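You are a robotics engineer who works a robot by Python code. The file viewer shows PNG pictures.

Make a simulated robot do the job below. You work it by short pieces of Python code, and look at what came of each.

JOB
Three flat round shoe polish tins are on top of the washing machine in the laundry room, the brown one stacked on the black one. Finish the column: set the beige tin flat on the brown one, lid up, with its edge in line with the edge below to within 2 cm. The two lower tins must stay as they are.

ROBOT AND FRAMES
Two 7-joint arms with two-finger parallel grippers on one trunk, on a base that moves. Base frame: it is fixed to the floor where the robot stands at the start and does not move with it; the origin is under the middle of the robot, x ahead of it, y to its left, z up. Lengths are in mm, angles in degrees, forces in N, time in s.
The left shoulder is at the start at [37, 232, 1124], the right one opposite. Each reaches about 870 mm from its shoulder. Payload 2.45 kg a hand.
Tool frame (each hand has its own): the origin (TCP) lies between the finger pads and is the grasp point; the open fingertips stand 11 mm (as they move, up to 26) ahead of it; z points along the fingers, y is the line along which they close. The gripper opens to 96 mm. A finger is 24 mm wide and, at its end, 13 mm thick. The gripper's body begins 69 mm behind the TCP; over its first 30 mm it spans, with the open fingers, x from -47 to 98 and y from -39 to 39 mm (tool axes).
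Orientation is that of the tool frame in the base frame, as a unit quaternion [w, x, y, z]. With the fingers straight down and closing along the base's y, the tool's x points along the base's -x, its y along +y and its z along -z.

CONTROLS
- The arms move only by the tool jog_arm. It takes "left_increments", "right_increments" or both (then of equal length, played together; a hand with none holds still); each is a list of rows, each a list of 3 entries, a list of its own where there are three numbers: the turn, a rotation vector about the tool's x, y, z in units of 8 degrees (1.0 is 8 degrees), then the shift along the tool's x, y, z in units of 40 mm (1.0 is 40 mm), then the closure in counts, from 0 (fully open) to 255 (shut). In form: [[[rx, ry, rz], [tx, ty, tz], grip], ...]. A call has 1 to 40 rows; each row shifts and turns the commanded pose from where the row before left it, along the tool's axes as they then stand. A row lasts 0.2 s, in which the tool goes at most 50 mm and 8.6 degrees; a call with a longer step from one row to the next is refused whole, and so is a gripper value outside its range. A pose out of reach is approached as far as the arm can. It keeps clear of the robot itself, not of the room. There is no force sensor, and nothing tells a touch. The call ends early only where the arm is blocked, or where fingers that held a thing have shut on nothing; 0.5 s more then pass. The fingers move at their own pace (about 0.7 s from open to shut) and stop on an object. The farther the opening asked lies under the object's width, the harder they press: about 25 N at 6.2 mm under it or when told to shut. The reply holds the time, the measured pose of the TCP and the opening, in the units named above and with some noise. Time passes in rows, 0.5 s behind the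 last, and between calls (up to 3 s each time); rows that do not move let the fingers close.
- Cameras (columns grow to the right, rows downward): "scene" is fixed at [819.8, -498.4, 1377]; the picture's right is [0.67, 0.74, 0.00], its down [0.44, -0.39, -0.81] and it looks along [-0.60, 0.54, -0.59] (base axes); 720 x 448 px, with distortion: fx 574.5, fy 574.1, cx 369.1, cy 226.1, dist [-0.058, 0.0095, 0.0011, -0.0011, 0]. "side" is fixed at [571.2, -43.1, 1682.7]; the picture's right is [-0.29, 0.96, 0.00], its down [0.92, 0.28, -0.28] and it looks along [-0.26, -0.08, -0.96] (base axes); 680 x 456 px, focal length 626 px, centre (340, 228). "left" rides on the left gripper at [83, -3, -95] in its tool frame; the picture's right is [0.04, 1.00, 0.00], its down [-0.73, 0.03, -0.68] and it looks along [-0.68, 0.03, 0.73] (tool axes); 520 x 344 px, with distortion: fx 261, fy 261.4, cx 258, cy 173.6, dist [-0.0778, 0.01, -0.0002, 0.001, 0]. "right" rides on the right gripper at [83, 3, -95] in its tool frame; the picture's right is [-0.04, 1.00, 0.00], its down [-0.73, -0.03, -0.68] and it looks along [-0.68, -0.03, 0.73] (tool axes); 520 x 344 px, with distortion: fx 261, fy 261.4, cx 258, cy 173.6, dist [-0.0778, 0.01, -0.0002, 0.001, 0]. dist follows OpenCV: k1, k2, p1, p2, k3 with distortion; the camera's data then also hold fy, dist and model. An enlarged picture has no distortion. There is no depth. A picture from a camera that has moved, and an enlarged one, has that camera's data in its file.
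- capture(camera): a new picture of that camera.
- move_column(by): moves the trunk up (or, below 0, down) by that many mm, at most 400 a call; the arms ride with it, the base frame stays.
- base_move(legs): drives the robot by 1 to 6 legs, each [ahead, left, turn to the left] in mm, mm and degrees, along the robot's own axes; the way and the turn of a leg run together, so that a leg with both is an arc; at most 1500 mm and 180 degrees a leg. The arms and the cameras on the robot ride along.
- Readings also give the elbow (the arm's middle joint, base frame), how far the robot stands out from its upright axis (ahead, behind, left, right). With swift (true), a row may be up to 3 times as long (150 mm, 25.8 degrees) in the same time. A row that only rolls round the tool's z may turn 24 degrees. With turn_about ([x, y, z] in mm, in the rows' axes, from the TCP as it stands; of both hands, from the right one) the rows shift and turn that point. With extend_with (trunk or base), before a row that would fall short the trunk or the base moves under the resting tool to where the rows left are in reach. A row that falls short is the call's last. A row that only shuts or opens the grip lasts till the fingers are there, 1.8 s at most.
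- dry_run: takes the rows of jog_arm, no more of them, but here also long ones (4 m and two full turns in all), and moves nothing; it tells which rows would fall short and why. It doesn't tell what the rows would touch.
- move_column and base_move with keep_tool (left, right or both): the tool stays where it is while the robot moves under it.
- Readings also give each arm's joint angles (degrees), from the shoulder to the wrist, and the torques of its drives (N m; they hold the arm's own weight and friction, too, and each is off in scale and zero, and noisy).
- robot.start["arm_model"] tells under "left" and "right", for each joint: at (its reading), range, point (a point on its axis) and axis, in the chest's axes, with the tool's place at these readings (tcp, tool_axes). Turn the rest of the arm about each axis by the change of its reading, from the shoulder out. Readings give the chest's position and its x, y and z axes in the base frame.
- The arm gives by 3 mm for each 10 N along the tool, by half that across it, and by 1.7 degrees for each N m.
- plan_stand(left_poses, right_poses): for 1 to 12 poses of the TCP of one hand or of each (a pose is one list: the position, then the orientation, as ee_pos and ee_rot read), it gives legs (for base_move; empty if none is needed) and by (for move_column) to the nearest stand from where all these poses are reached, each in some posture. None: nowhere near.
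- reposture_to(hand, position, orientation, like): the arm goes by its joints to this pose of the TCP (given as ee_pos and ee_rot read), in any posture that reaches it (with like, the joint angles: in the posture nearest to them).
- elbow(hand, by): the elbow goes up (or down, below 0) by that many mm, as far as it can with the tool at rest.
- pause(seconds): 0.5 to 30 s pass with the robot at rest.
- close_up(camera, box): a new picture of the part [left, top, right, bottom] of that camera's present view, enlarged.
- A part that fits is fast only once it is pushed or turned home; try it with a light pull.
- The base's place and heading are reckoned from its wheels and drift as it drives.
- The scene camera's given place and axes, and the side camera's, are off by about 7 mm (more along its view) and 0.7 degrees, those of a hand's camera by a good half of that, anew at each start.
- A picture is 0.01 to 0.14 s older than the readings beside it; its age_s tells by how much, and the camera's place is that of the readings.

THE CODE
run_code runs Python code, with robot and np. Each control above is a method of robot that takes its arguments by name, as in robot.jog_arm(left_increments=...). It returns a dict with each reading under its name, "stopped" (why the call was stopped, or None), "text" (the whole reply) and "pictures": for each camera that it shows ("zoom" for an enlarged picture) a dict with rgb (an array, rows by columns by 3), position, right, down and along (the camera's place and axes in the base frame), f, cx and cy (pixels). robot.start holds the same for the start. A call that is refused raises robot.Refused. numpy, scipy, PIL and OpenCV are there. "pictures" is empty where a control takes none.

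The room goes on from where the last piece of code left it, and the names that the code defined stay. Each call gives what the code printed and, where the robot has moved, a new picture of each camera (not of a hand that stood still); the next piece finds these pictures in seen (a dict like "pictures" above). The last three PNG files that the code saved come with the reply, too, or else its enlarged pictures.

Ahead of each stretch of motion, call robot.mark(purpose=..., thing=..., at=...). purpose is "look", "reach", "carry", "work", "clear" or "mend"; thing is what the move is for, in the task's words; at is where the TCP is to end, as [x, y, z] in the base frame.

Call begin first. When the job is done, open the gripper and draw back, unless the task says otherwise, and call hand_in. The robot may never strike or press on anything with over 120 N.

Request:
begin()

```text
The code runs in /workdir/runs/start0.
time: 0.0
left_ee_pos: [434.4, 125.1, 1067.2]
left_ee_rot: [-0.001, 0.0, 1.0, 0.001]
left_finger_gap: 95.9
left_joint angles: [95.9, 33.8, -64.9, 108.8, -80.3, 113.9, -102.7]
left_joint torques: [14.22, 0.93, 9.01, -0.92, -0.12, 0.21, -0.06]
left_elbow: [336.2, 397.8, 1142.3]
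right_ee_pos: [345.3, -292.1, 1054.9]
right_ee_rot: [0.0, 0.0, 1.0, -0.001]
right_finger_gap: 95.9
right_joint angles: [87.5, 66.5, -52.8, 129.0, -72.2, 115.1, -114.5]
right_joint torques: [13.27, 2.11, 5.86, -1.94, 0.15, 0.0, 0.02]
right_elbow: [198.6, -536.7, 1122.0]
trunk travel left (down, up): [-292.0, 275.0]
robot x, y, heading: [-1.0, 3.1, -0.2]
stands out: [482.0, 275.0, 473.0, 615.0]
chest position: [21.7, -2.0, 1124.2]
chest axes: [[0.9963, 0.0001, -0.0865], [0.0, 1.0, 0.0011], [0.0865, -0.0011, 0.9963]]
at 0 s; pictures: scene, right, left, side
```

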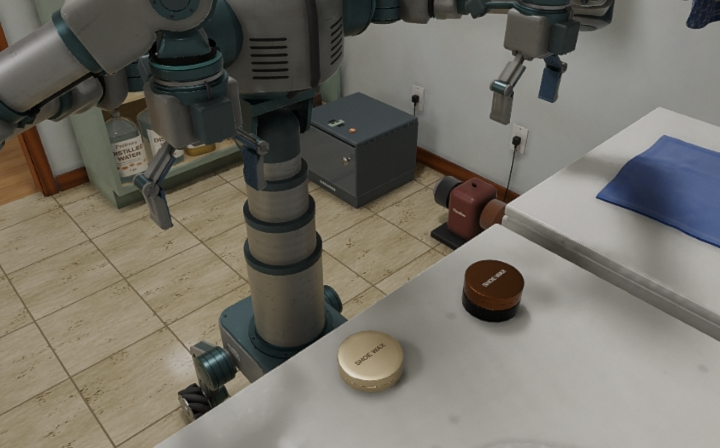

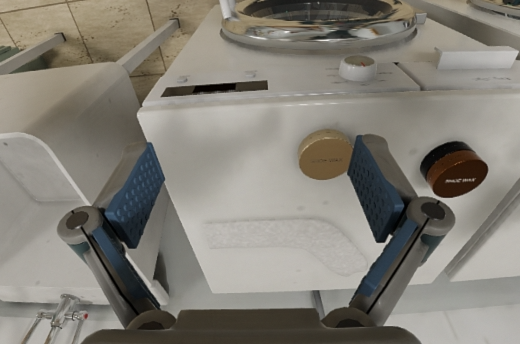

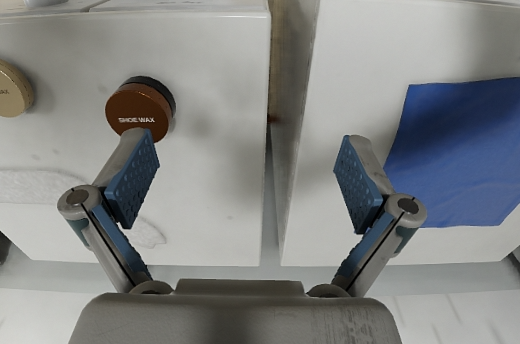

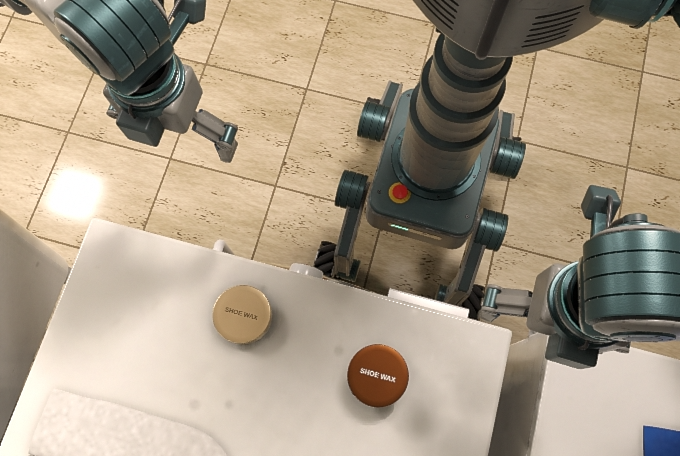

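```python
from PIL import Image
S=robot.start
print(S.keys())
for k,p in S['pictures'].items():
    print(k,{a:(b if a!='rgb' else b.shape) for a,b in p.items()})
Z={}
for name,cam,box in [('sc_b','scene',[320,315,420,405]),('sc_s','scene',[443,245,543,335]),('sd','side',[200,270,420,420])]:
    r=robot.close_up(camera=cam,box=box)
    Z[name]=r['pictures']['zoom']
    print(name,{a:(b if a!='rgb' else b.shape) for a,b in Z[name].items()})
    Image.fromarray(Z[name]['rgb']).save(name+'.png')
```

```text
dict_keys(['stopped', 'text', 'time', 'left_ee_pos', 'left_ee_rot', 'left_finger_gap', 'left_joint angles', 'left_joint torques', 'left_elbow', 'right_ee_pos', 'right_ee_rot', 'right_finger_gap', 'right_joint angles', 'right_joint torques', 'right_elbow', 'trunk travel left (down, up)', 'robot x, y, heading', 'stands out', 'chest position', 'chest axes', 'pictures', 'arm_model'])
scene {'position': array([ 819.8, -498.4, 1377. ]), 'right': array([0.6673, 0.7448, 0.    ]), 'down': array([ 0.4395, -0.3937, -0.8074]), 'along': array([-0.6013,  0.5388, -0.59  ]), 'f': 574.5, 'cx': 369.1, 'cy': 226.1, 'fy': 574.1, 'dist': array([-0.058 ,  0.0095,  0.0011, -0.0011,  0.    ]), 'model': 'radial', 'age_s': 0.051, 'rgb': (448, 720, 3)}
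right {'position': array([ 262.6, -289.3, 1149.6]), 'right': array([ 0.0394,  0.9992, -0.    ]), 'down': array([ 0.7336, -0.029 ,  0.6789]), 'along': array([ 0.6784, -0.0268, -0.7341]), 'f': 261.0, 'cx': 258.0, 'cy': 173.6, 'fy': 261.4, 'dist': array([-0.0778,  0.01  , -0.0002,  0.001 ,  0.    ]), 'model': 'radial', 'age_s': 0.048, 'rgb': (344, 520, 3)}
left {'position': array([ 353. ,  120.9, 1161.8]), 'right': array([-0.0394,  0.9992,  0.0015]), 'down': array([0.7336, 0.0279, 0.679 ]), 'along': array([ 0.6784,  0.0278, -0.7341]), 'f': 261.0, 'cx': 258.0, 'cy': 173.6, 'fy': 261.4, 'dist': array([-0.0778,  0.01  , -0.0002,  0.001 ,  0.    ]), 'model': 'radial', 'age_s': 0.042, 'rgb': (344, 520, 3)}
side {'position': array([ 571.2,  -43.1, 1682.7]), 'right': array([-0.2886,  0.9574,  0.    ]), 'down': array([ 0.9202,  0.2774, -0.2762]), 'along': array([-0.2645, -0.0797, -0.9611]), 'f': 626.4, 'cx': 340.0, 'cy': 228.0, 'age_s': 0.024, 'rgb': (456, 680, 3)}
sc_b {'position': array([ 819.8, -498.4, 1377. ]), 'right': array([0.6673, 0.7448, 0.    ]), 'down': array([ 0.4395, -0.3937, -0.8074]), 'along': array([-0.6013,  0.5388, -0.59  ]), 'f': 2841.8, 'cx': 355.1, 'cy': -440.4, 'age_s': 0.051, 'rgb': (450, 720, 3)}
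sc_s {'position': array([ 819.8, -498.4, 1377. ]), 'right': array([0.6673, 0.7448, 0.    ]), 'down': array([ 0.4395, -0.3937, -0.8074]), 'along': array([-0.6013,  0.5388, -0.59  ]), 'f': 2849.8, 'cx': -258.3, 'cy': -94.2, 'age_s': 0.051, 'rgb': (450, 720, 3)}
sd {'position': array([ 571.2,  -43.1, 1682.7]), 'right': array([-0.2886,  0.9574,  0.    ]), 'down': array([ 0.9202,  0.2774, -0.2762]), 'along': array([-0.2645, -0.0797, -0.9611]), 'f': 1904.3, 'cx': 431.2, 'cy': -127.7, 'age_s': 0.024, 'rgb': (456, 680, 3)}
at 0 s; pictures: sc_b.png, sc_s.png, sd.png
```

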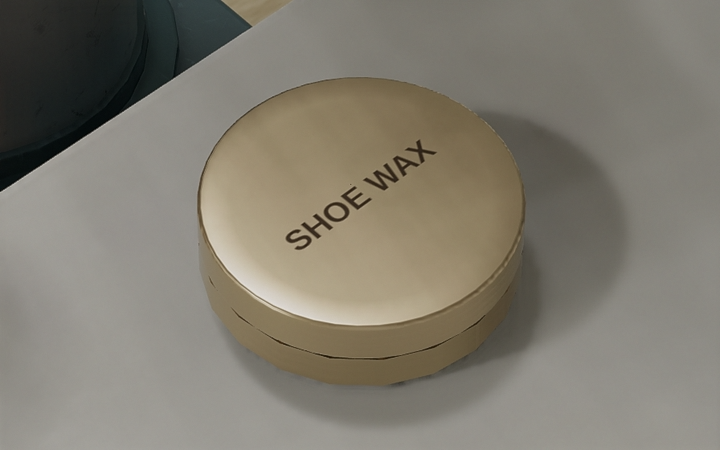

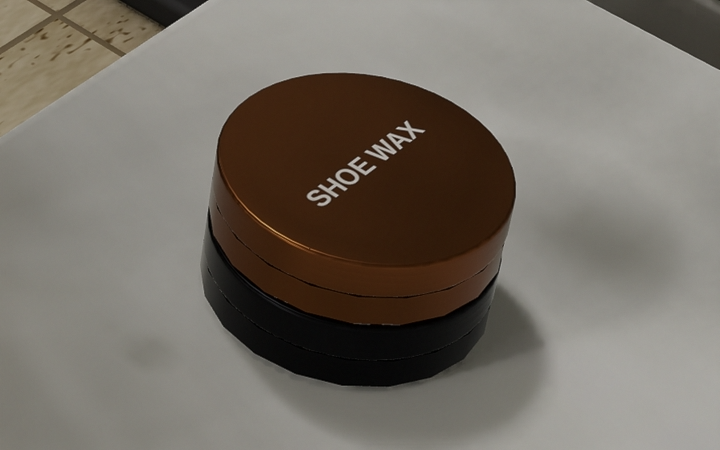

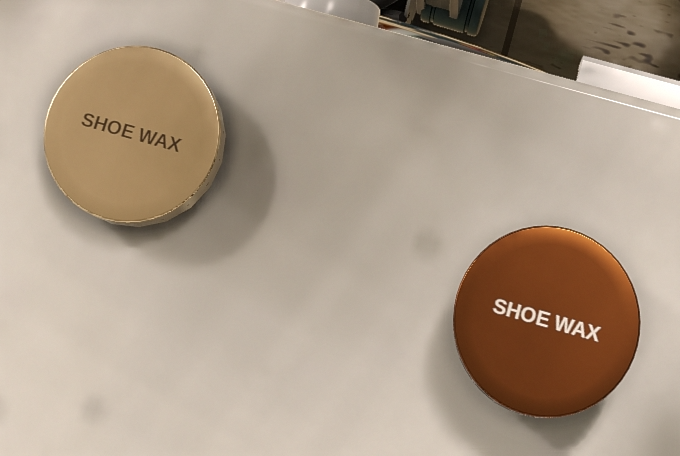

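```python
for name,cam,box in [('r_b','right',[280,120,380,190]),('r_s','right',[405,135,505,205]),('l_s','left',[85,70,195,150])]:
    r=robot.close_up(camera=cam,box=box)
    Z[name]=r['pictures']['zoom']
    print(name,{a:(b if a!='rgb' else b.shape) for a,b in Z[name].items()})
    Image.fromarray(Z[name]['rgb']).save(name+'.png')
def ray(p,u,v):
    d=p['along']+p['right']*(u-p['cx'])/p['f']+p['down']*(v-p['cy'])/p.get('fy',p['f'])
    return np.array(p['position'],float),d/np.linalg.norm(d)
def tri(rs):
    A=np.zeros((3,3));b=np.zeros(3)
    for o,d in rs:
        M=np.eye(3)-np.outer(d,d);A+=M;b+=M@o
    x=np.linalg.solve(A,b)
    return x,[float(np.linalg.norm(np.cross(x-o,d))) for o,d in rs]
print(tri([ray(Z['sc_b'],362,196),ray(Z['sd'],131,133)]))
print(tri([ray(Z['sc_s'],366,164),ray(Z['sd'],547,320)]))
```

```text
r_b {'position': array([ 262.6, -289.3, 1149.6]), 'right': array([ 0.0394,  0.9992, -0.    ]), 'down': array([ 0.7336, -0.029 ,  0.6789]), 'along': array([ 0.6784, -0.0268, -0.7341]), 'f': 1271.1, 'cx': -96.5, 'cy': 265.4, 'age_s': 0.048, 'rgb': (347, 520, 3)}
r_s {'position': array([ 262.6, -289.3, 1149.6]), 'right': array([ 0.0394,  0.9992, -0.    ]), 'down': array([ 0.7336, -0.029 ,  0.6789]), 'along': array([ 0.6784, -0.0268, -0.7341]), 'f': 1184.8, 'cx': -682.9, 'cy': 190.5, 'age_s': 0.048, 'rgb': (347, 520, 3)}
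l_s {'position': array([ 353. ,  120.9, 1161.8]), 'right': array([-0.0394,  0.9992,  0.0015]), 'down': array([0.7336, 0.0279, 0.679 ]), 'along': array([ 0.6784,  0.0278, -0.7341]), 'f': 1065.2, 'cx': 760.5, 'cy': 443.4, 'age_s': 0.042, 'rgb': (347, 520, 3)}
(array([ 493.71548297, -200.91373929,  872.10801616]), [2.4416712894098893, 2.441671289409917])
(array([518.55191226, -10.61241219, 892.61861263]), [2.367778707809691, 2.367778707809619])
at 0 s; pictures: r_b.png, r_s.png, l_s.png
```

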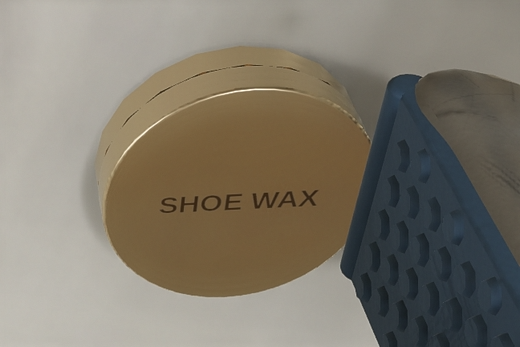

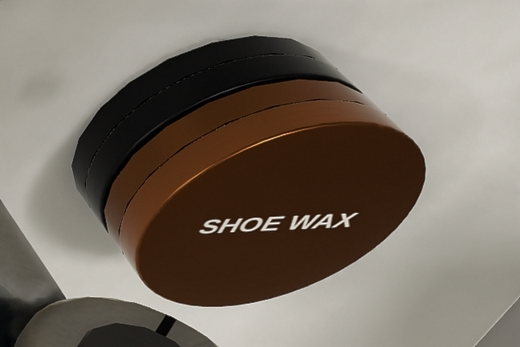

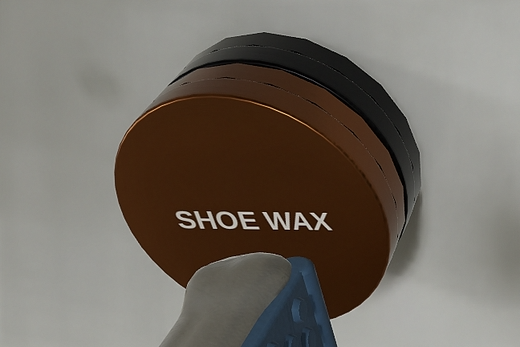

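```python
B={'sc_b':(361,196),'sd':(131,133),'r_b':(239,201)}
T={'sc_s':(366,164),'sd':(547,320),'r_s':(279,223),'l_s':(254,221)}
import itertools
for D in (B,T):
    print(tri([ray(Z[k],*v) for k,v in D.items()]))
    for a,b in itertools.combinations(D,2):
        print(a,b,tri([ray(Z[k],*D[k]) for k in (a,b)]))
def onz(p,u,v,z):
    o,d=ray(p,u,v);return o+d*(z-o[2])/d[2]
def proj(p,X):
    d=np.array(X)-p['position'];w=d@p['along']
    return np.stack([p['cx']+p['f']*(d@p['right'])/w,p['cy']+p.get('fy',p['f'])*(d@p['down'])/w],-1)
def circ(P):
    P=np.array(P);A=np.c_[2*P[:,:2],np.ones(len(P))];s=np.linalg.lstsq(A,(P[:,:2]**2).sum(1),rcond=None)[0]
    r=np.sqrt(s[2]+s[0]**2+s[1]**2);return s[:2],r,np.std(np.linalg.norm(P[:,:2]-s[:2],axis=1))
print(circ([onz(Z['sd'],*q,872) for q in [(44,135),(133,46),(220,132),(131,222)]]))
print(circ([onz(Z['sd'],*q,893) for q in [(454,320),(547,226),(640,320),(547,416)]]))
print(circ([onz(Z['sc_b'],*q,872) for q in [(199,200),(360,78),(524,200),(360,326)]]))
for z in (845,850,855):
    print(z,circ([onz(Z['sc_b'],*q,z) for q in [(212,306),(240,344),(285,371),(340,385),(390,384),(440,371),(480,346),(510,309)]]))
for z in (845,850,855):
    print(z,circ([onz(Z['sc_s'],*q,z) for q in [(205,296),(222,327),(253,354),(295,375),(343,385),(390,384),(431,375),(464,358),(484,332)]]))
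```

```text
(array([ 494.88508524, -202.27607508,  874.24432771]), [2.424981763885058, 3.3394162340525475, 1.9637284285526444])
sc_b sd (array([ 493.61979045, -200.99448138,  872.04193129]), [2.5521217149735134, 2.5521217149735373])
sc_b r_b (array([ 494.14475788, -204.66738831,  876.47156345]), [0.09502170115635412, 0.09502170115622759])
sd r_b (array([ 496.69341874, -201.38939178,  872.05760008]), [2.1665222044053922, 2.166522204405368])
(array([519.11413429, -13.470665  , 896.85089817]), [1.9109550358636458, 4.248400533612734, 1.0877738999850655, 3.091469881855736])
sc_s sd (array([518.55191226, -10.61241219, 892.61861263]), [2.367778707809691, 2.367778707809619])
sc_s r_s (array([519.02653103, -15.09829085, 897.64283785]), [1.1831247575332888, 1.1831247575333328])
sc_s l_s (array([518.32446434, -15.96866743, 896.31944938]), [0.6740256929315075, 0.6740256929315234])
sd r_s (array([521.45269664, -10.23168533, 895.4960609 ]), [0.9557603965888155, 0.9557603965887207])
sd l_s (array([518.69569906, -12.45148589, 898.4278254 ]), [3.5946097664571592, 3.594609766457002])
r_s l_s (array([517.08032194, -15.36004309, 899.10361399]), [0.92357501319315, 0.9235750131932257])
(array([ 495.52189931, -199.04772024]), np.float64(37.51928388710937), np.float64(0.04089569442417467))
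(array([520.52088082,  -9.46943779]), np.float64(37.505193760235294), np.float64(0.08113356253394921))
(array([ 491.40428046, -202.14009675]), np.float64(37.213892988786455), np.float64(0.21068499651912354))
845 (array([ 486.92742371, -198.07089246]), np.float64(38.3549747354772), np.float64(0.11352270162559912))
850 (array([ 490.05592536, -200.89353445]), np.float64(37.994495649616994), np.float64(0.1124557589411496))
855 (array([ 493.18442702, -203.71617644]), np.float64(37.63401656376083), np.float64(0.11138881625670541))
845 (array([512.58984348,  -6.71089123]), np.float64(38.4377538717281), np.float64(0.3158963562323744))
850 (array([515.47715698, -11.33202947]), np.float64(38.07649678657404), np.float64(0.3129274055148592))
855 (array([518.36447049, -15.95316771]), np.float64(37.71523970138915), np.float64(0.3099584547976717))
at 0 s; pictures: none, as the robot has not moved
```

```python
from scipy.spatial.transform import Rotation as Rot
def Rq(q): return Rot.from_quat([q[1],q[2],q[3],q[0]])
Rd=Rq([0,0,1,0])
def rows_from(pts,grip):
    pts=np.array(pts,float)
    return [[[0,0,0],(Rd.inv().apply(b-a)/40).tolist(),grip] for a,b in zip(pts[:-1],pts[1:])]
p0=np.array(S['right_ee_pos'])
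r=robot.dry_run(right_increments=rows_from([p0,[495,-203,930],[495,-203,874],[495,-203,935],[519,-14,935],[519,-14,897],[519,-14,980],[470,-120,1020]],0))
print(r['text'])
```

```text
every row is in reach
at 0 s; pictures: scene, side
```

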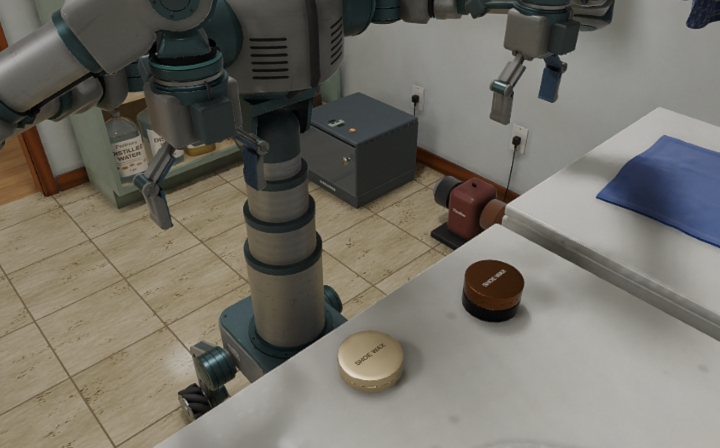

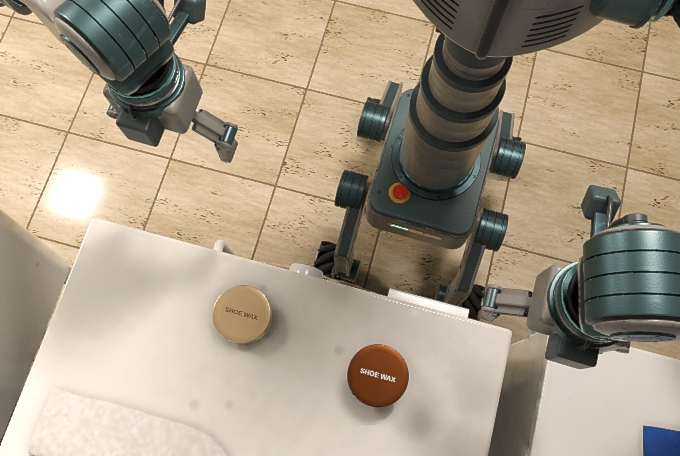

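```python
def bez(ctrl,n):
    ctrl=np.array(ctrl,float)
    from math import comb
    m=len(ctrl)-1
    t=np.linspace(0,1,400)
    C=sum(comb(m,i)*((1-t)**(m-i)*t**i)[:,None]*ctrl[i] for i in range(m+1))
    s=np.r_[0,np.cumsum(np.linalg.norm(np.diff(C,axis=0),axis=1))]
    u=np.linspace(0,1,n+1);e=0.3*u+0.7*(3*u**2-2*u**3)
    return np.stack([np.interp(e*s[-1],s,C[:,k]) for k in range(3)],1)
cmd=np.array([495,-203.5,920.])
pts=bez([p0,[495,-203.5,1010],cmd],9)
print(np.linalg.norm(np.diff(pts,axis=0),axis=1).round(1))
robot.mark(purpose="reach",thing="beige tin",at=[495,-203.5,874])
r=robot.jog_arm(right_increments=rows_from(pts,0))
print(r['text'])
```

```text
[13.6 23.1 29.9 34.  35.3 33.9 29.8 23.  13.5]
time: 2.9
left_ee_pos: [434.1, 125.5, 1067.1]
left_ee_rot: [-0.001, 0.0, 1.0, 0.001]
left_finger_gap: 95.9
left_joint angles: [95.4, 33.9, -65.2, 109.1, -80.7, 113.6, -102.8]
left_joint torques: [13.97, 1.31, 9.06, -1.14, -0.09, 0.08, -0.14]
left_elbow: [337.2, 399.9, 1143.1]
right_ee_pos: [494.0, -204.9, 921.7]
right_ee_rot: [0.0, 0.0, 1.0, 0.0]
right_finger_gap: 95.9
right_joint angles: [87.3, 45.6, -79.9, 104.5, -93.8, 95.9, -121.8]
right_joint torques: [19.92, 2.13, 8.05, 0.44, 0.13, 0.04, 0.05]
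right_elbow: [299.1, -457.2, 1097.4]
right joints allow a turn about the tool's z of: [290.0, -50.0]
trunk travel left (down, up): [-292.0, 275.0]
robot x, y, heading: [-1.0, 3.1, -0.2]
stands out: [545.0, 275.0, 474.0, 529.0]
chest position: [21.2, -1.1, 1127.8]
chest axes: [[0.9965, 0.0001, -0.0835], [0.0, 1.0, 0.0005], [0.0835, -0.0005, 0.9965]]
at 3 s; pictures: scene, right, side
```

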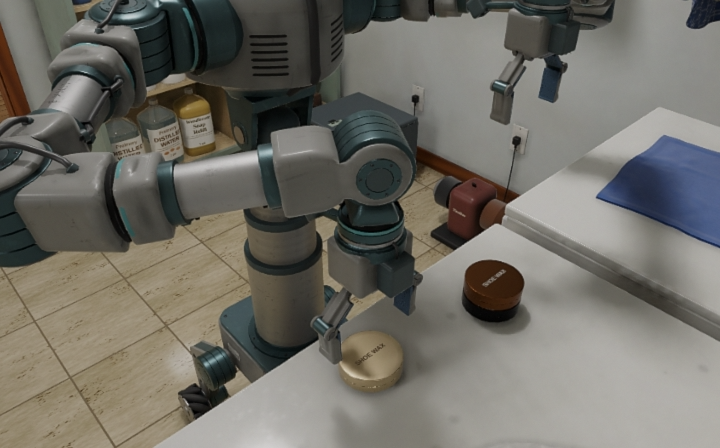

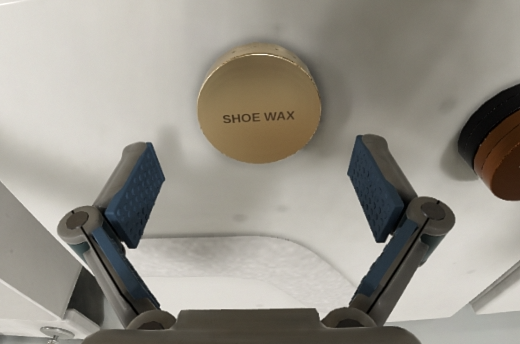

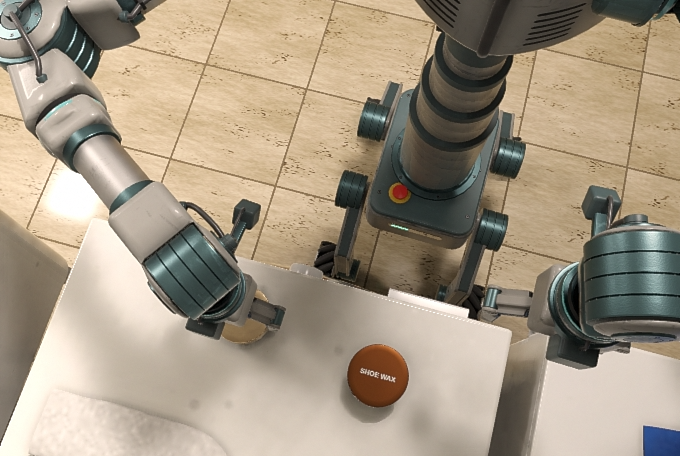

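```python
for name,cam,box in [('r_b2','right',[155,35,365,175]),('r_f','right',[100,35,420,247]),('sc_b2','scene',[290,260,450,400])]:
    r=robot.close_up(camera=cam,box=box)
    Z[name]=r['pictures']['zoom']
    print(name,{a:(b if a!='rgb' else b.shape) for a,b in Z[name].items()})
    Image.fromarray(Z[name]['rgb']).save(name+'.png')
```

```text
r_b2 {'position': array([ 410.4, -201. , 1017.4]), 'right': array([0.0386, 0.9993, 0.0018]), 'down': array([ 0.7338, -0.0295,  0.6787]), 'along': array([ 0.6783, -0.0249, -0.7344]), 'f': 623.9, 'cx': 255.3, 'cy': 342.9, 'age_s': 0.037, 'rgb': (347, 520, 3)}
r_f {'position': array([ 410.4, -201. , 1017.4]), 'right': array([0.0386, 0.9993, 0.0018]), 'down': array([ 0.7338, -0.0295,  0.6787]), 'along': array([ 0.6783, -0.0249, -0.7344]), 'f': 402.4, 'cx': 257.1, 'cy': 227.1, 'age_s': 0.037, 'rgb': (347, 520, 3)}
sc_b2 {'position': array([ 819.8, -498.4, 1377. ]), 'right': array([0.6673, 0.7448, 0.    ]), 'down': array([ 0.4395, -0.3937, -0.8074]), 'along': array([-0.6013,  0.5388, -0.59  ]), 'f': 1832.0, 'cx': 356.6, 'cy': -108.3, 'age_s': 0.04, 'rgb': (450, 720, 3)}
at 3 s; pictures: r_b2.png, r_f.png, sc_b2.png
```

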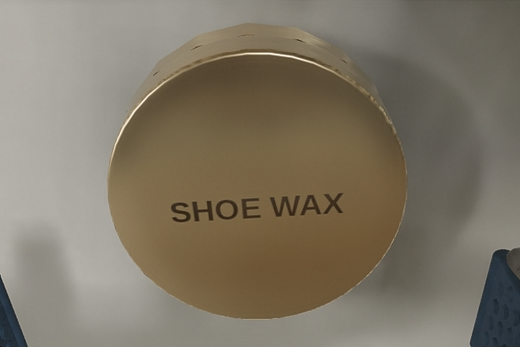

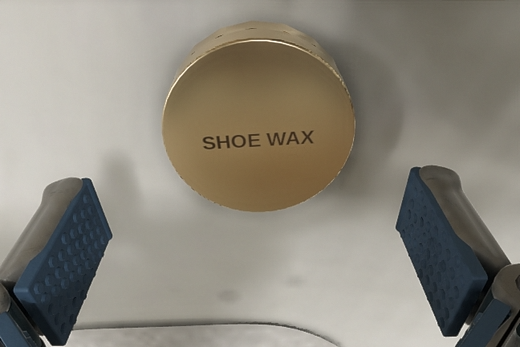

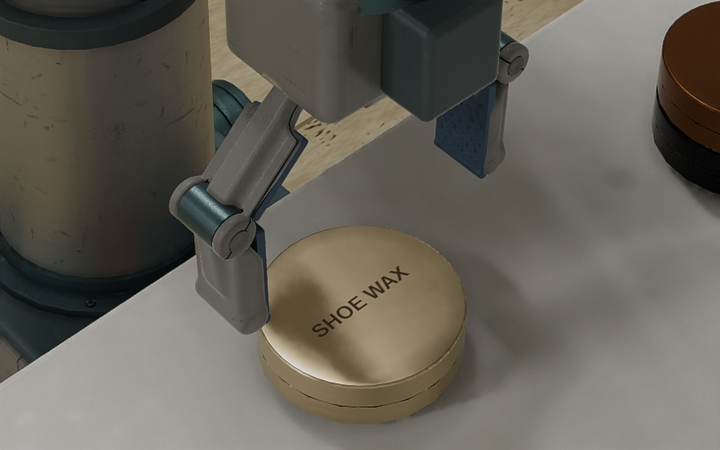

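```python
rim=[(108,187),(124,126),(180,70),(258,51),(330,68),(392,126),(407,185),(380,262),(258,319),(140,272)]
for z in (870,873,876,879):
    print(z,circ([onz(Z['r_b2'],*q,z) for q in rim]),onz(Z['r_b2'],257,208,z))
print(tri([ray(Z['r_b2'],257,208),ray(Z['r_b'],239,201)]))
print(tri([ray(Z['r_b2'],257,208),ray(Z['r_b'],239,201),ray(Z['sc_b'],361,196)]))
tcp=np.array(r['right_ee_pos']) if 'right_ee_pos' in r else np.array([494,-204.9,921.7])
print(tcp)
for sy in(-48,48):
    for sx in(-12,12):
        X=tcp+[sx,sy,-11]
        print(sx,sy,proj(Z['r_f'],X).round(),proj(Z['sc_b2'],X).round())
```

```text
870 (array([ 497.06587559, -203.62430756]), np.float64(39.663523491149775), np.float64(0.21861585517260002)) [ 497.34385009 -203.6428308   870.        ]
873 (array([ 495.30198396, -203.57089561]), np.float64(38.85626046215652), np.float64(0.21416641442965142)) [ 495.5743009  -203.58904185  873.        ]
876 (array([ 493.53809232, -203.51748365]), np.float64(38.048997433162), np.float64(0.2097169736867076)) [ 493.80475172 -203.53525289  876.        ]
879 (array([ 491.77420069, -203.46407169]), np.float64(37.24173440416789), np.float64(0.20526753294374422)) [ 492.03520253 -203.48146393  879.        ]
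(array([ 494.96921291, -203.8542798 ,  874.88838036]), [0.5283006937455073, 0.5283006937453424])
(array([ 494.01433573, -204.18030906,  876.0738164 ]), [0.6802044573153847, 0.5182209775619644, 0.36687808503756975])
[ 494.  -204.9  921.7]
-12 -48 [102. 170.] [229. 286.]
12 -48 [122. 225.] [275. 328.]
-12 48 [406. 159.] [437. 151.]
12 48 [392. 217.] [484. 186.]
at 3 s; pictures: none, as the robot has not moved
```

```python
g=np.array([494.5,-203.2,873.5])
pts=bez([tcp,g],4)
rows=rows_from(pts,0)+[[[0,0,0],[0,0,0],0],[[0,0,0],[0,0,0],255]]
robot.mark(purpose="reach",thing="beige tin",at=g.tolist())
r=robot.jog_arm(right_increments=rows)
print(r['text'])
G=r
for name,cam,box in [('r_g','right',[100,70,420,282]),('sc_g','scene',[300,290,450,410])]:
    q=robot.close_up(camera=cam,box=box)
    Z[name]=q['pictures']['zoom']
    Image.fromarray(Z[name]['rgb']).save(name+'.png')
```

```text
time: 5.1
left_ee_pos: [434.1, 125.4, 1067.1]
left_ee_rot: [-0.001, 0.0, 1.0, 0.001]
left_finger_gap: 95.9
left_joint angles: [95.4, 33.9, -65.2, 109.1, -80.7, 113.6, -102.8]
left_joint torques: [14.6, 0.76, 9.12, -1.27, -0.08, 0.12, -0.06]
left_elbow: [337.2, 399.9, 1143.1]
right_ee_pos: [494.6, -201.7, 873.7]
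right_ee_rot: [0.0, 0.0, 1.0, -0.001]
right_finger_gap: 76.7
right_joint angles: [83.0, 45.0, -82.0, 103.7, -98.1, 91.7, -122.0]
right_joint torques: [19.39, 2.09, 8.02, 0.79, 0.15, -0.01, 0.03]
right_elbow: [292.6, -452.5, 1078.2]
right joints allow a turn about the tool's z of: [300.0, -50.0]
trunk travel left (down, up): [-296.0, 270.0]
robot x, y, heading: [-1.0, 3.1, -0.2]
stands out: [546.0, 275.0, 474.0, 526.0]
chest position: [21.3, -1.1, 1127.8]
chest axes: [[0.9965, 0.0, -0.0836], [0.0, 1.0, 0.0006], [0.0836, -0.0005, 0.9965]]
at 5 s; pictures: scene, right, side, r_g.png, sc_g.png
```

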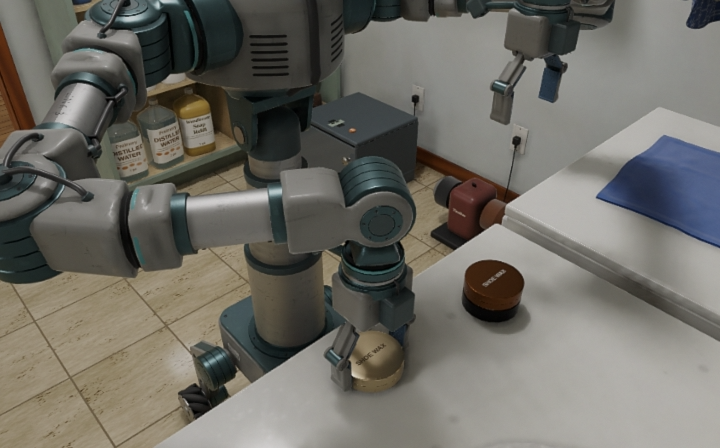

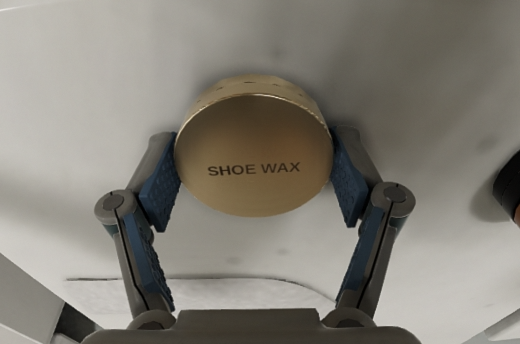

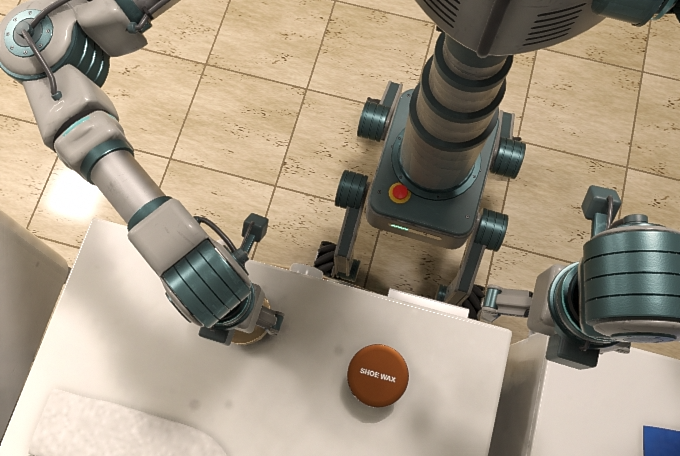

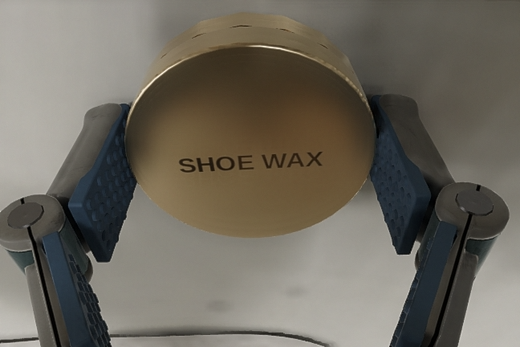

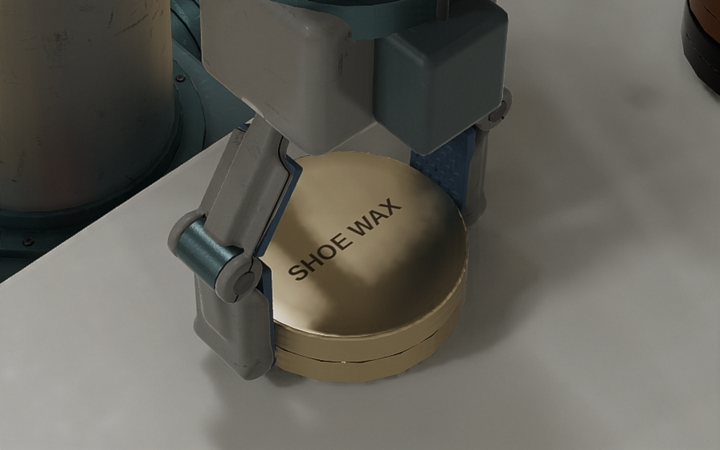

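```python
a=np.array(G['right_ee_pos']);b=np.array([519,-14.5,936.])
pts=bez([a,a+[0,0,105],b+[-3,-25,55],b],11)
print(pts.round(0))
robot.mark(purpose="carry",thing="beige tin",at=[519,-14.5,919])
r=robot.jog_arm(right_increments=rows_from(pts,255))
print(r['text'])
H=r
for name,cam,box in [('r_h','right',[130,20,390,230]),('sc_h','scene',[420,205,570,335])]:
    q=robot.close_up(camera=cam,box=box)
    Z[name]=q['pictures']['zoom']
    Image.fromarray(Z[name]['rgb']).save(name+'.png')
```

```text
[[ 495. -202.  874.]
 [ 495. -201.  885.]
 [ 495. -197.  902.]
 [ 497. -187.  923.]
 [ 499. -168.  943.]
 [ 502. -142.  957.]
 [ 506. -113.  966.]
 [ 510.  -83.  968.]
 [ 514.  -56.  965.]
 [ 517.  -34.  956.]
 [ 518.  -20.  945.]
 [ 519.  -14.  936.]]
time: 8.5
left_ee_pos: [434.2, 126.8, 1066.7]
left_ee_rot: [-0.001, 0.0, 1.0, 0.001]
left_finger_gap: 95.9
left_joint angles: [95.4, 33.9, -65.1, 109.1, -80.6, 113.6, -102.7]
left_joint torques: [14.51, 1.03, 8.45, -1.28, -0.06, 0.18, -0.1]
left_elbow: [337.2, 399.9, 1143.1]
right_ee_pos: [518.3, -13.6, 937.3]
right_ee_rot: [0.0, 0.0, 1.0, -0.002]
right_finger_gap: 76.7
right_joint angles: [90.3, 16.0, -80.9, 86.2, -94.8, 97.6, -110.5]
right_joint torques: [22.36, 1.02, 8.02, 0.47, 0.16, 0.01, 0.03]
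right_elbow: [375.0, -297.8, 1106.7]
right joints allow a turn about the tool's z of: [280.0, -60.0]
trunk travel left (down, up): [-296.0, 270.0]
robot x, y, heading: [-1.0, 3.1, -0.2]
stands out: [566.0, 275.0, 476.0, 366.0]
chest position: [21.9, 0.7, 1128.4]
chest axes: [[0.9965, 0.0, -0.0839], [0.0, 1.0, -0.0008], [0.0839, 0.0008, 0.9965]]
at 8 s; pictures: scene, right, side, r_h.png, sc_h.png
```

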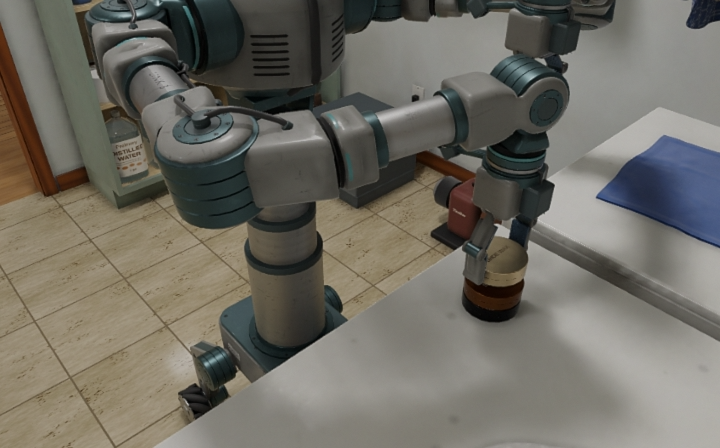

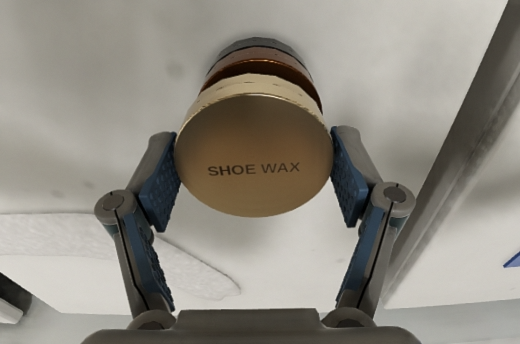

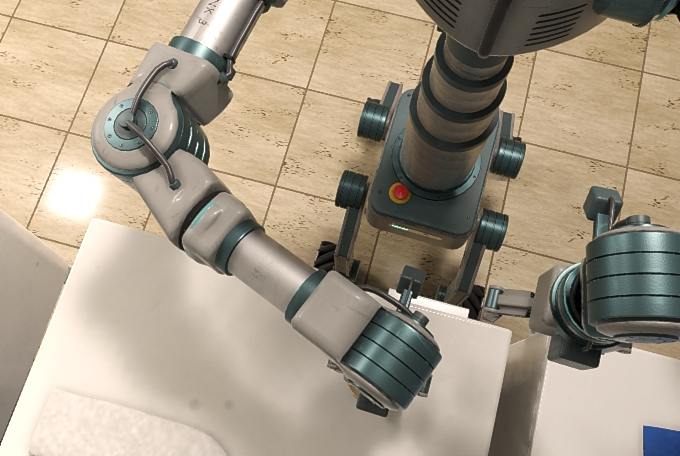

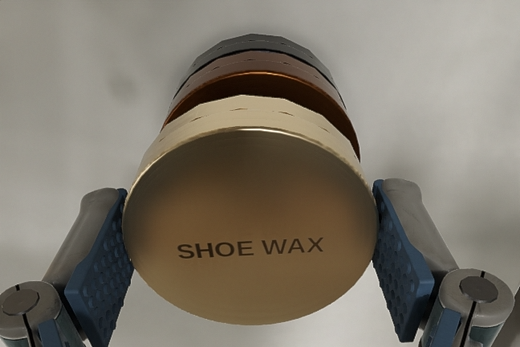

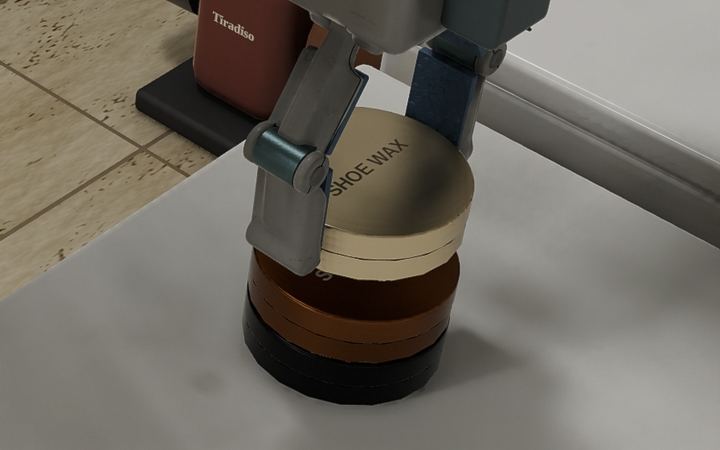

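```python
import cv2
be_r=[(123,222),(140,176),(190,139),(250,128),(310,138),(358,172),(377,222),(345,288),(252,325),(160,293)]
br_r=[(170,113),(195,89),(222,76),(256,71),(290,77),(320,92),(345,118),(358,147)]
be_s=[(330,226),(380,236),(420,232),(455,216),(473,185),(462,150),(430,124),(375,108)]
br_s=[(254,256),(268,281),(300,303),(340,315),(380,316),(420,306),(448,287),(459,262)]
for z in (937,939,941):
    print('beige',z,circ([onz(Z['r_h'],*q,z) for q in be_r]),circ([onz(Z['sc_h'],*q,z) for q in be_s]))
for z in (894,896,898,900):
    print('brown',z,circ([onz(Z['r_h'],*q,z) for q in br_r]),circ([onz(Z['sc_h'],*q,z) for q in br_s]))
def draw(name,cs,sc=2):
    im=cv2.resize(Z[name]['rgb'],None,fx=sc,fy=sc,interpolation=cv2.INTER_CUBIC)
    im=(255*(im/255)**0.7).astype(np.uint8)
    t=np.linspace(0,2*np.pi,72)
    for c,rr,col in cs:
        P=np.c_[c[0]+rr*np.cos(t),c[1]+rr*np.sin(t),np.full(72,c[2])]
        for u,v in proj(Z[name],P)*sc: cv2.circle(im,(int(u),int(v)),1,col,-1)
    Image.fromarray(im).save(name+'_o.png')
cs=[((518,-15,939),38,(0,255,0)),((518,-15,897),38,(255,0,0))]
draw('r_h',cs);draw('sc_h',cs)
```

```text
beige 937 (array([518.13881328, -15.89135246]), np.float64(37.86867473130907), np.float64(0.5363088429015007)) (array([518.86602721, -17.37697816]), np.float64(36.77483175464932), np.float64(0.33605843575121036))
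beige 939 (array([516.38561088, -15.77301695]), np.float64(37.067221297839865), np.float64(0.5249583911998593)) (array([520.23390891, -19.56344644]), np.float64(36.60767342846596), np.float64(0.3345308974082757))
beige 941 (array([514.63240848, -15.65468145]), np.float64(36.26576786437492), np.float64(0.5136079394981933)) (array([521.6017906 , -21.74991472]), np.float64(36.440515102294185), np.float64(0.3330033590650572))
brown 894 (array([520.73904435, -14.40436075]), np.float64(38.90833152447428), np.float64(0.16431638235568224)) (array([514.24849826, -12.00695345]), np.float64(38.28662803169342), np.float64(0.6182323738790794))
brown 896 (array([519.49629461, -14.34466096]), np.float64(38.34239215684546), np.float64(0.1619263258850467)) (array([515.51372187, -14.02100333]), np.float64(38.12809126967466), np.float64(0.6156724054568303))
brown 898 (array([518.25354488, -14.28496116]), np.float64(37.776452789225246), np.float64(0.15953626941439433)) (array([516.77894548, -16.03505321]), np.float64(37.96955450766028), np.float64(0.6131124370345562))
brown 900 (array([517.01079514, -14.22526137]), np.float64(37.21051342159794), np.float64(0.15714621294375175)) (array([518.04416909, -18.04910309]), np.float64(37.811017745636796), np.float64(0.6105524686123938))
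at 8 s; pictures: r_h_o.png, sc_h_o.png
```

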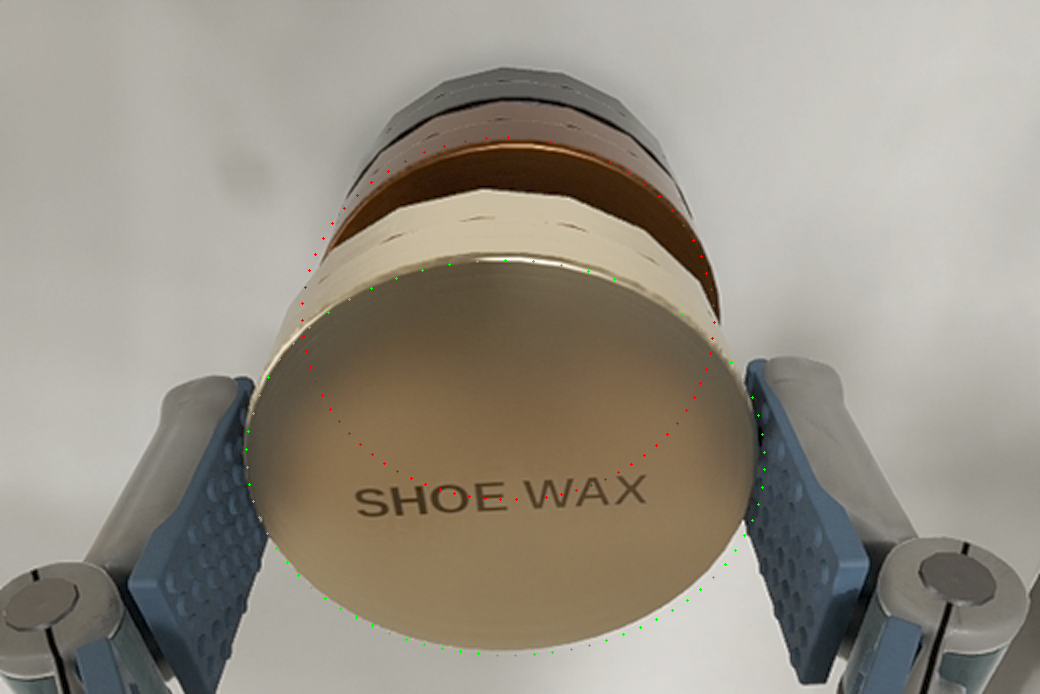

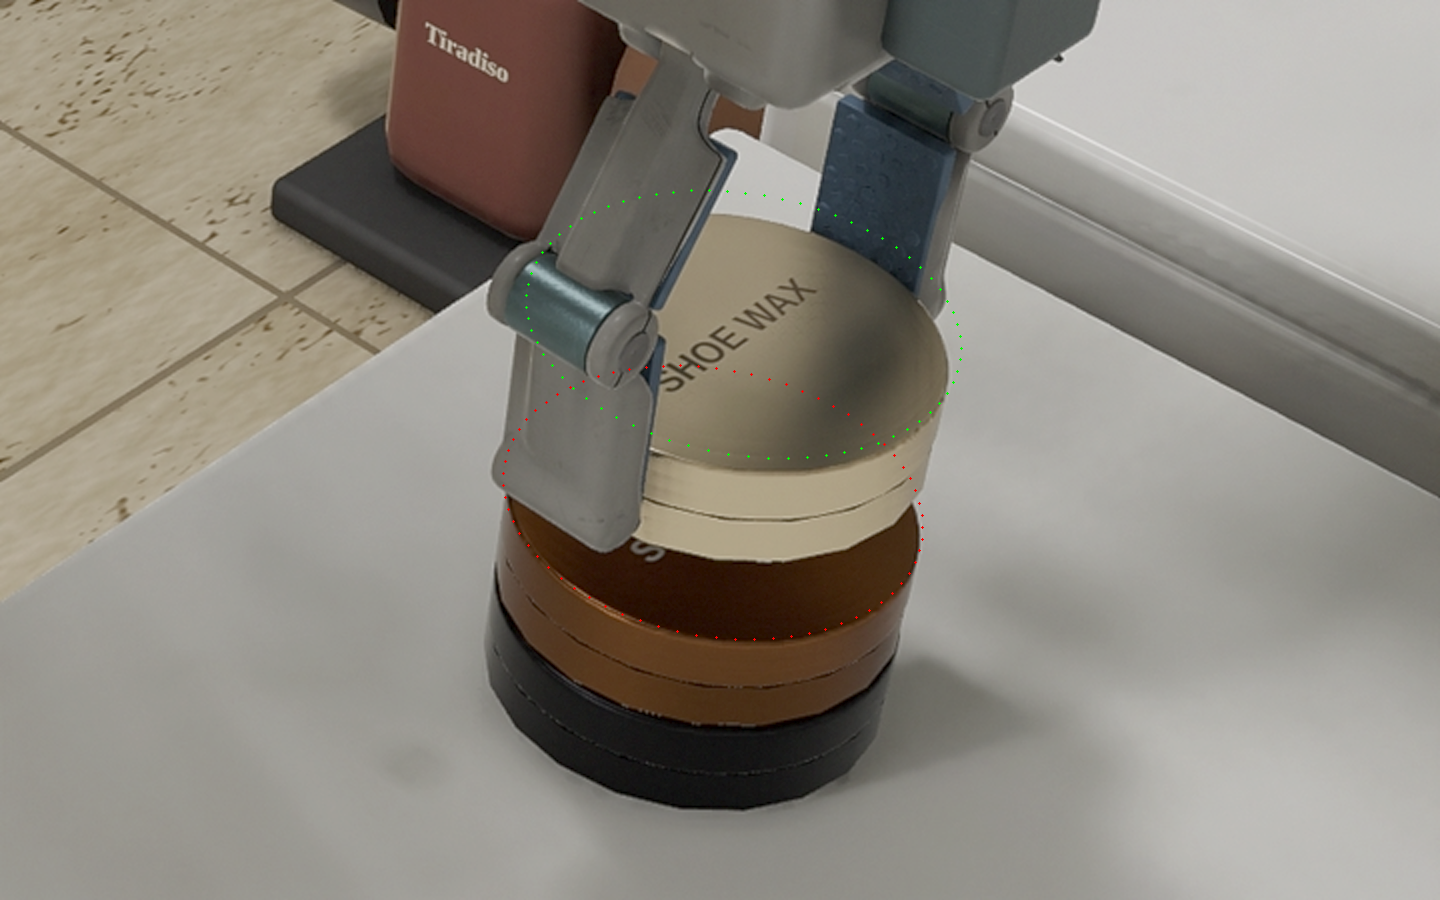

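```python
a=np.array(H['right_ee_pos']);b=np.array([518.2,-12.4,917.8])
pts=[a+(b-a)*s for s in (0,.4,.72,.91,1)]
robot.mark(purpose="carry",thing="beige tin",at=b.tolist())
r=robot.jog_arm(right_increments=rows_from(pts,255))
print(r['text'])
P=r
for name,cam,box in [('r_p','right',[130,20,390,230]),('sc_p','scene',[440,230,550,330])]:
    q=robot.close_up(camera=cam,box=box)
    Z[name]=q['pictures']['zoom']
    Image.fromarray(Z[name]['rgb']).save(name+'.png')
```

```text
time: 9.5
left_ee_pos: [434.2, 126.7, 1066.8]
left_ee_rot: [-0.001, 0.0, 1.0, 0.001]
left_finger_gap: 95.9
left_joint angles: [95.4, 33.9, -65.1, 109.1, -80.6, 113.6, -102.7]
left_joint torques: [14.41, 0.61, 8.78, -1.45, -0.14, 0.11, -0.08]
left_elbow: [337.2, 399.9, 1143.1]
right_ee_pos: [517.3, -13.5, 918.9]
right_ee_rot: [0.0, 0.0, 1.0, -0.002]
right_finger_gap: 76.7
right_joint angles: [88.8, 16.2, -82.0, 86.3, -96.2, 96.0, -110.6]
right_joint torques: [21.53, 1.03, 7.61, 0.18, 0.1, -0.14, 0.02]
right_elbow: [370.2, -295.0, 1098.8]
right joints allow a turn about the tool's z of: [290.0, -60.0]
trunk travel left (down, up): [-296.0, 270.0]
robot x, y, heading: [-1.0, 3.1, -0.2]
stands out: [566.0, 275.0, 476.0, 366.0]
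chest position: [21.9, 0.7, 1128.4]
chest axes: [[0.9965, -0.0001, -0.0838], [0.0, 1.0, -0.0008], [0.0838, 0.0008, 0.9965]]
at 10 s; pictures: scene, right, side, r_p.png, sc_p.png
```

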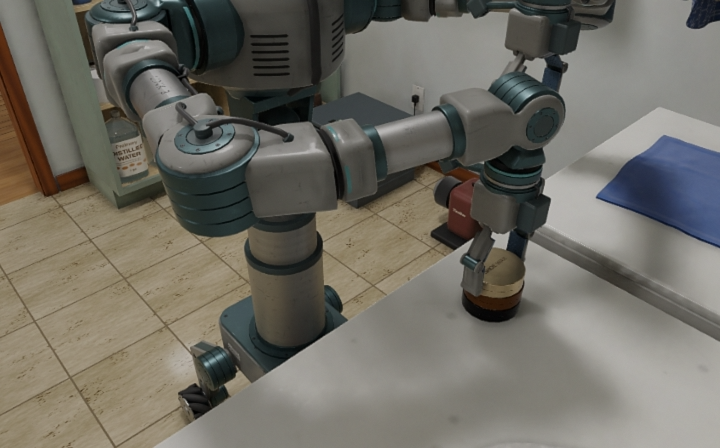

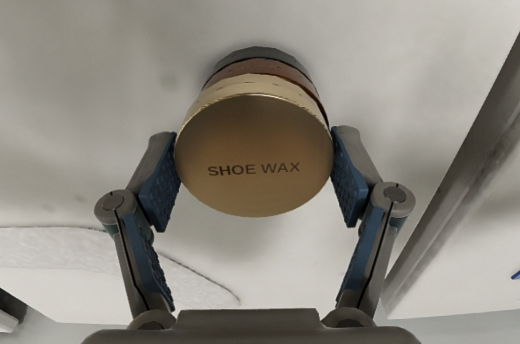

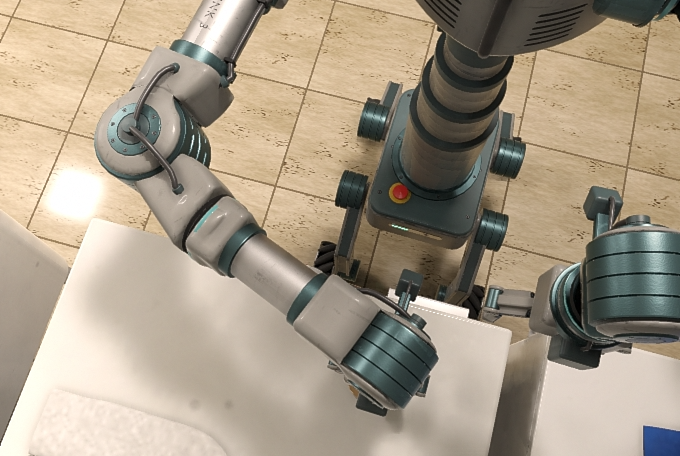

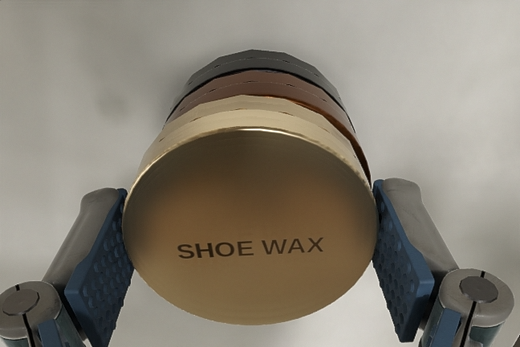

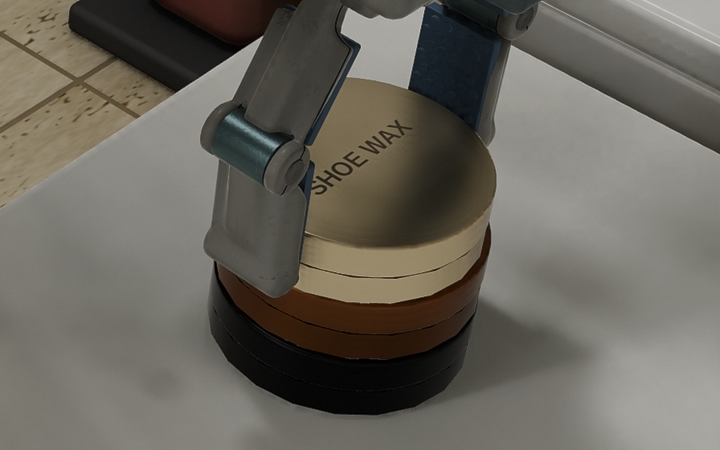

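```python
a=np.array(P['right_ee_pos']);m=a+[0,0,32];b=np.array([490,-115,1025.])
pts=[a,a+[0,0,12],m]+list(bez([m,m+[0,0,45],b],5)[1:])
# even out the speed through the join
t=np.array([.2,.44,.68,.88,1.])[:,None]
pts=[a,a+[0,0,12],m]+list((1-t)**2*m+2*t*(1-t)*(m+[0,0,55])+t**2*b)
print(np.linalg.norm(np.diff(pts,axis=0),axis=1).round(1))
robot.mark(purpose="clear",thing="beige tin",at=b.tolist())
r=robot.jog_arm(right_increments=[[[0,0,0],[0,0,0],0]]+rows_from(pts,0))
print(r['text'])
for name,cam,box in [('sc_e','scene',[443,245,543,335]),('sd_e','side',[200,270,420,420]),('l_e','left',[75,65,205,160])]:
    q=robot.close_up(camera=cam,box=box)
    Z[name]=q['pictures']['zoom']
    Image.fromarray(Z[name]['rgb']).save(name+'.png')
```

```text
[12.  20.  21.  26.4 32.8 34.5 24.3]
time: 12.6
left_ee_pos: [433.8, 126.6, 1066.2]
left_ee_rot: [-0.001, 0.0, 1.0, 0.001]
left_finger_gap: 95.9
left_joint angles: [95.3, 33.9, -65.2, 109.1, -80.7, 113.6, -102.7]
left_joint torques: [14.55, 0.76, 8.5, -1.14, -0.06, 0.12, -0.08]
left_elbow: [337.2, 399.9, 1143.1]
right_ee_pos: [491.4, -114.2, 1022.2]
right_ee_rot: [0.0, 0.0, 1.0, -0.002]
right_finger_gap: 95.7
right_joint angles: [100.9, 32.1, -81.2, 98.6, -82.8, 101.2, -112.4]
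right_joint torques: [20.26, 0.48, 7.72, -1.36, 0.06, 0.08, 0.06]
right_elbow: [339.6, -386.0, 1168.8]
right joints allow a turn about the tool's z of: [290.0, -60.0]
trunk travel left (down, up): [-296.0, 270.0]
robot x, y, heading: [-1.0, 3.1, -0.2]
stands out: [541.0, 275.0, 475.0, 459.0]
chest position: [21.3, 0.2, 1128.6]
chest axes: [[0.9965, -0.0001, -0.0833], [0.0001, 1.0, 0.0], [0.0833, 0.0, 0.9965]]
at 13 s; pictures: scene, right, side, sc_e.png, sd_e.png, l_e.png
```

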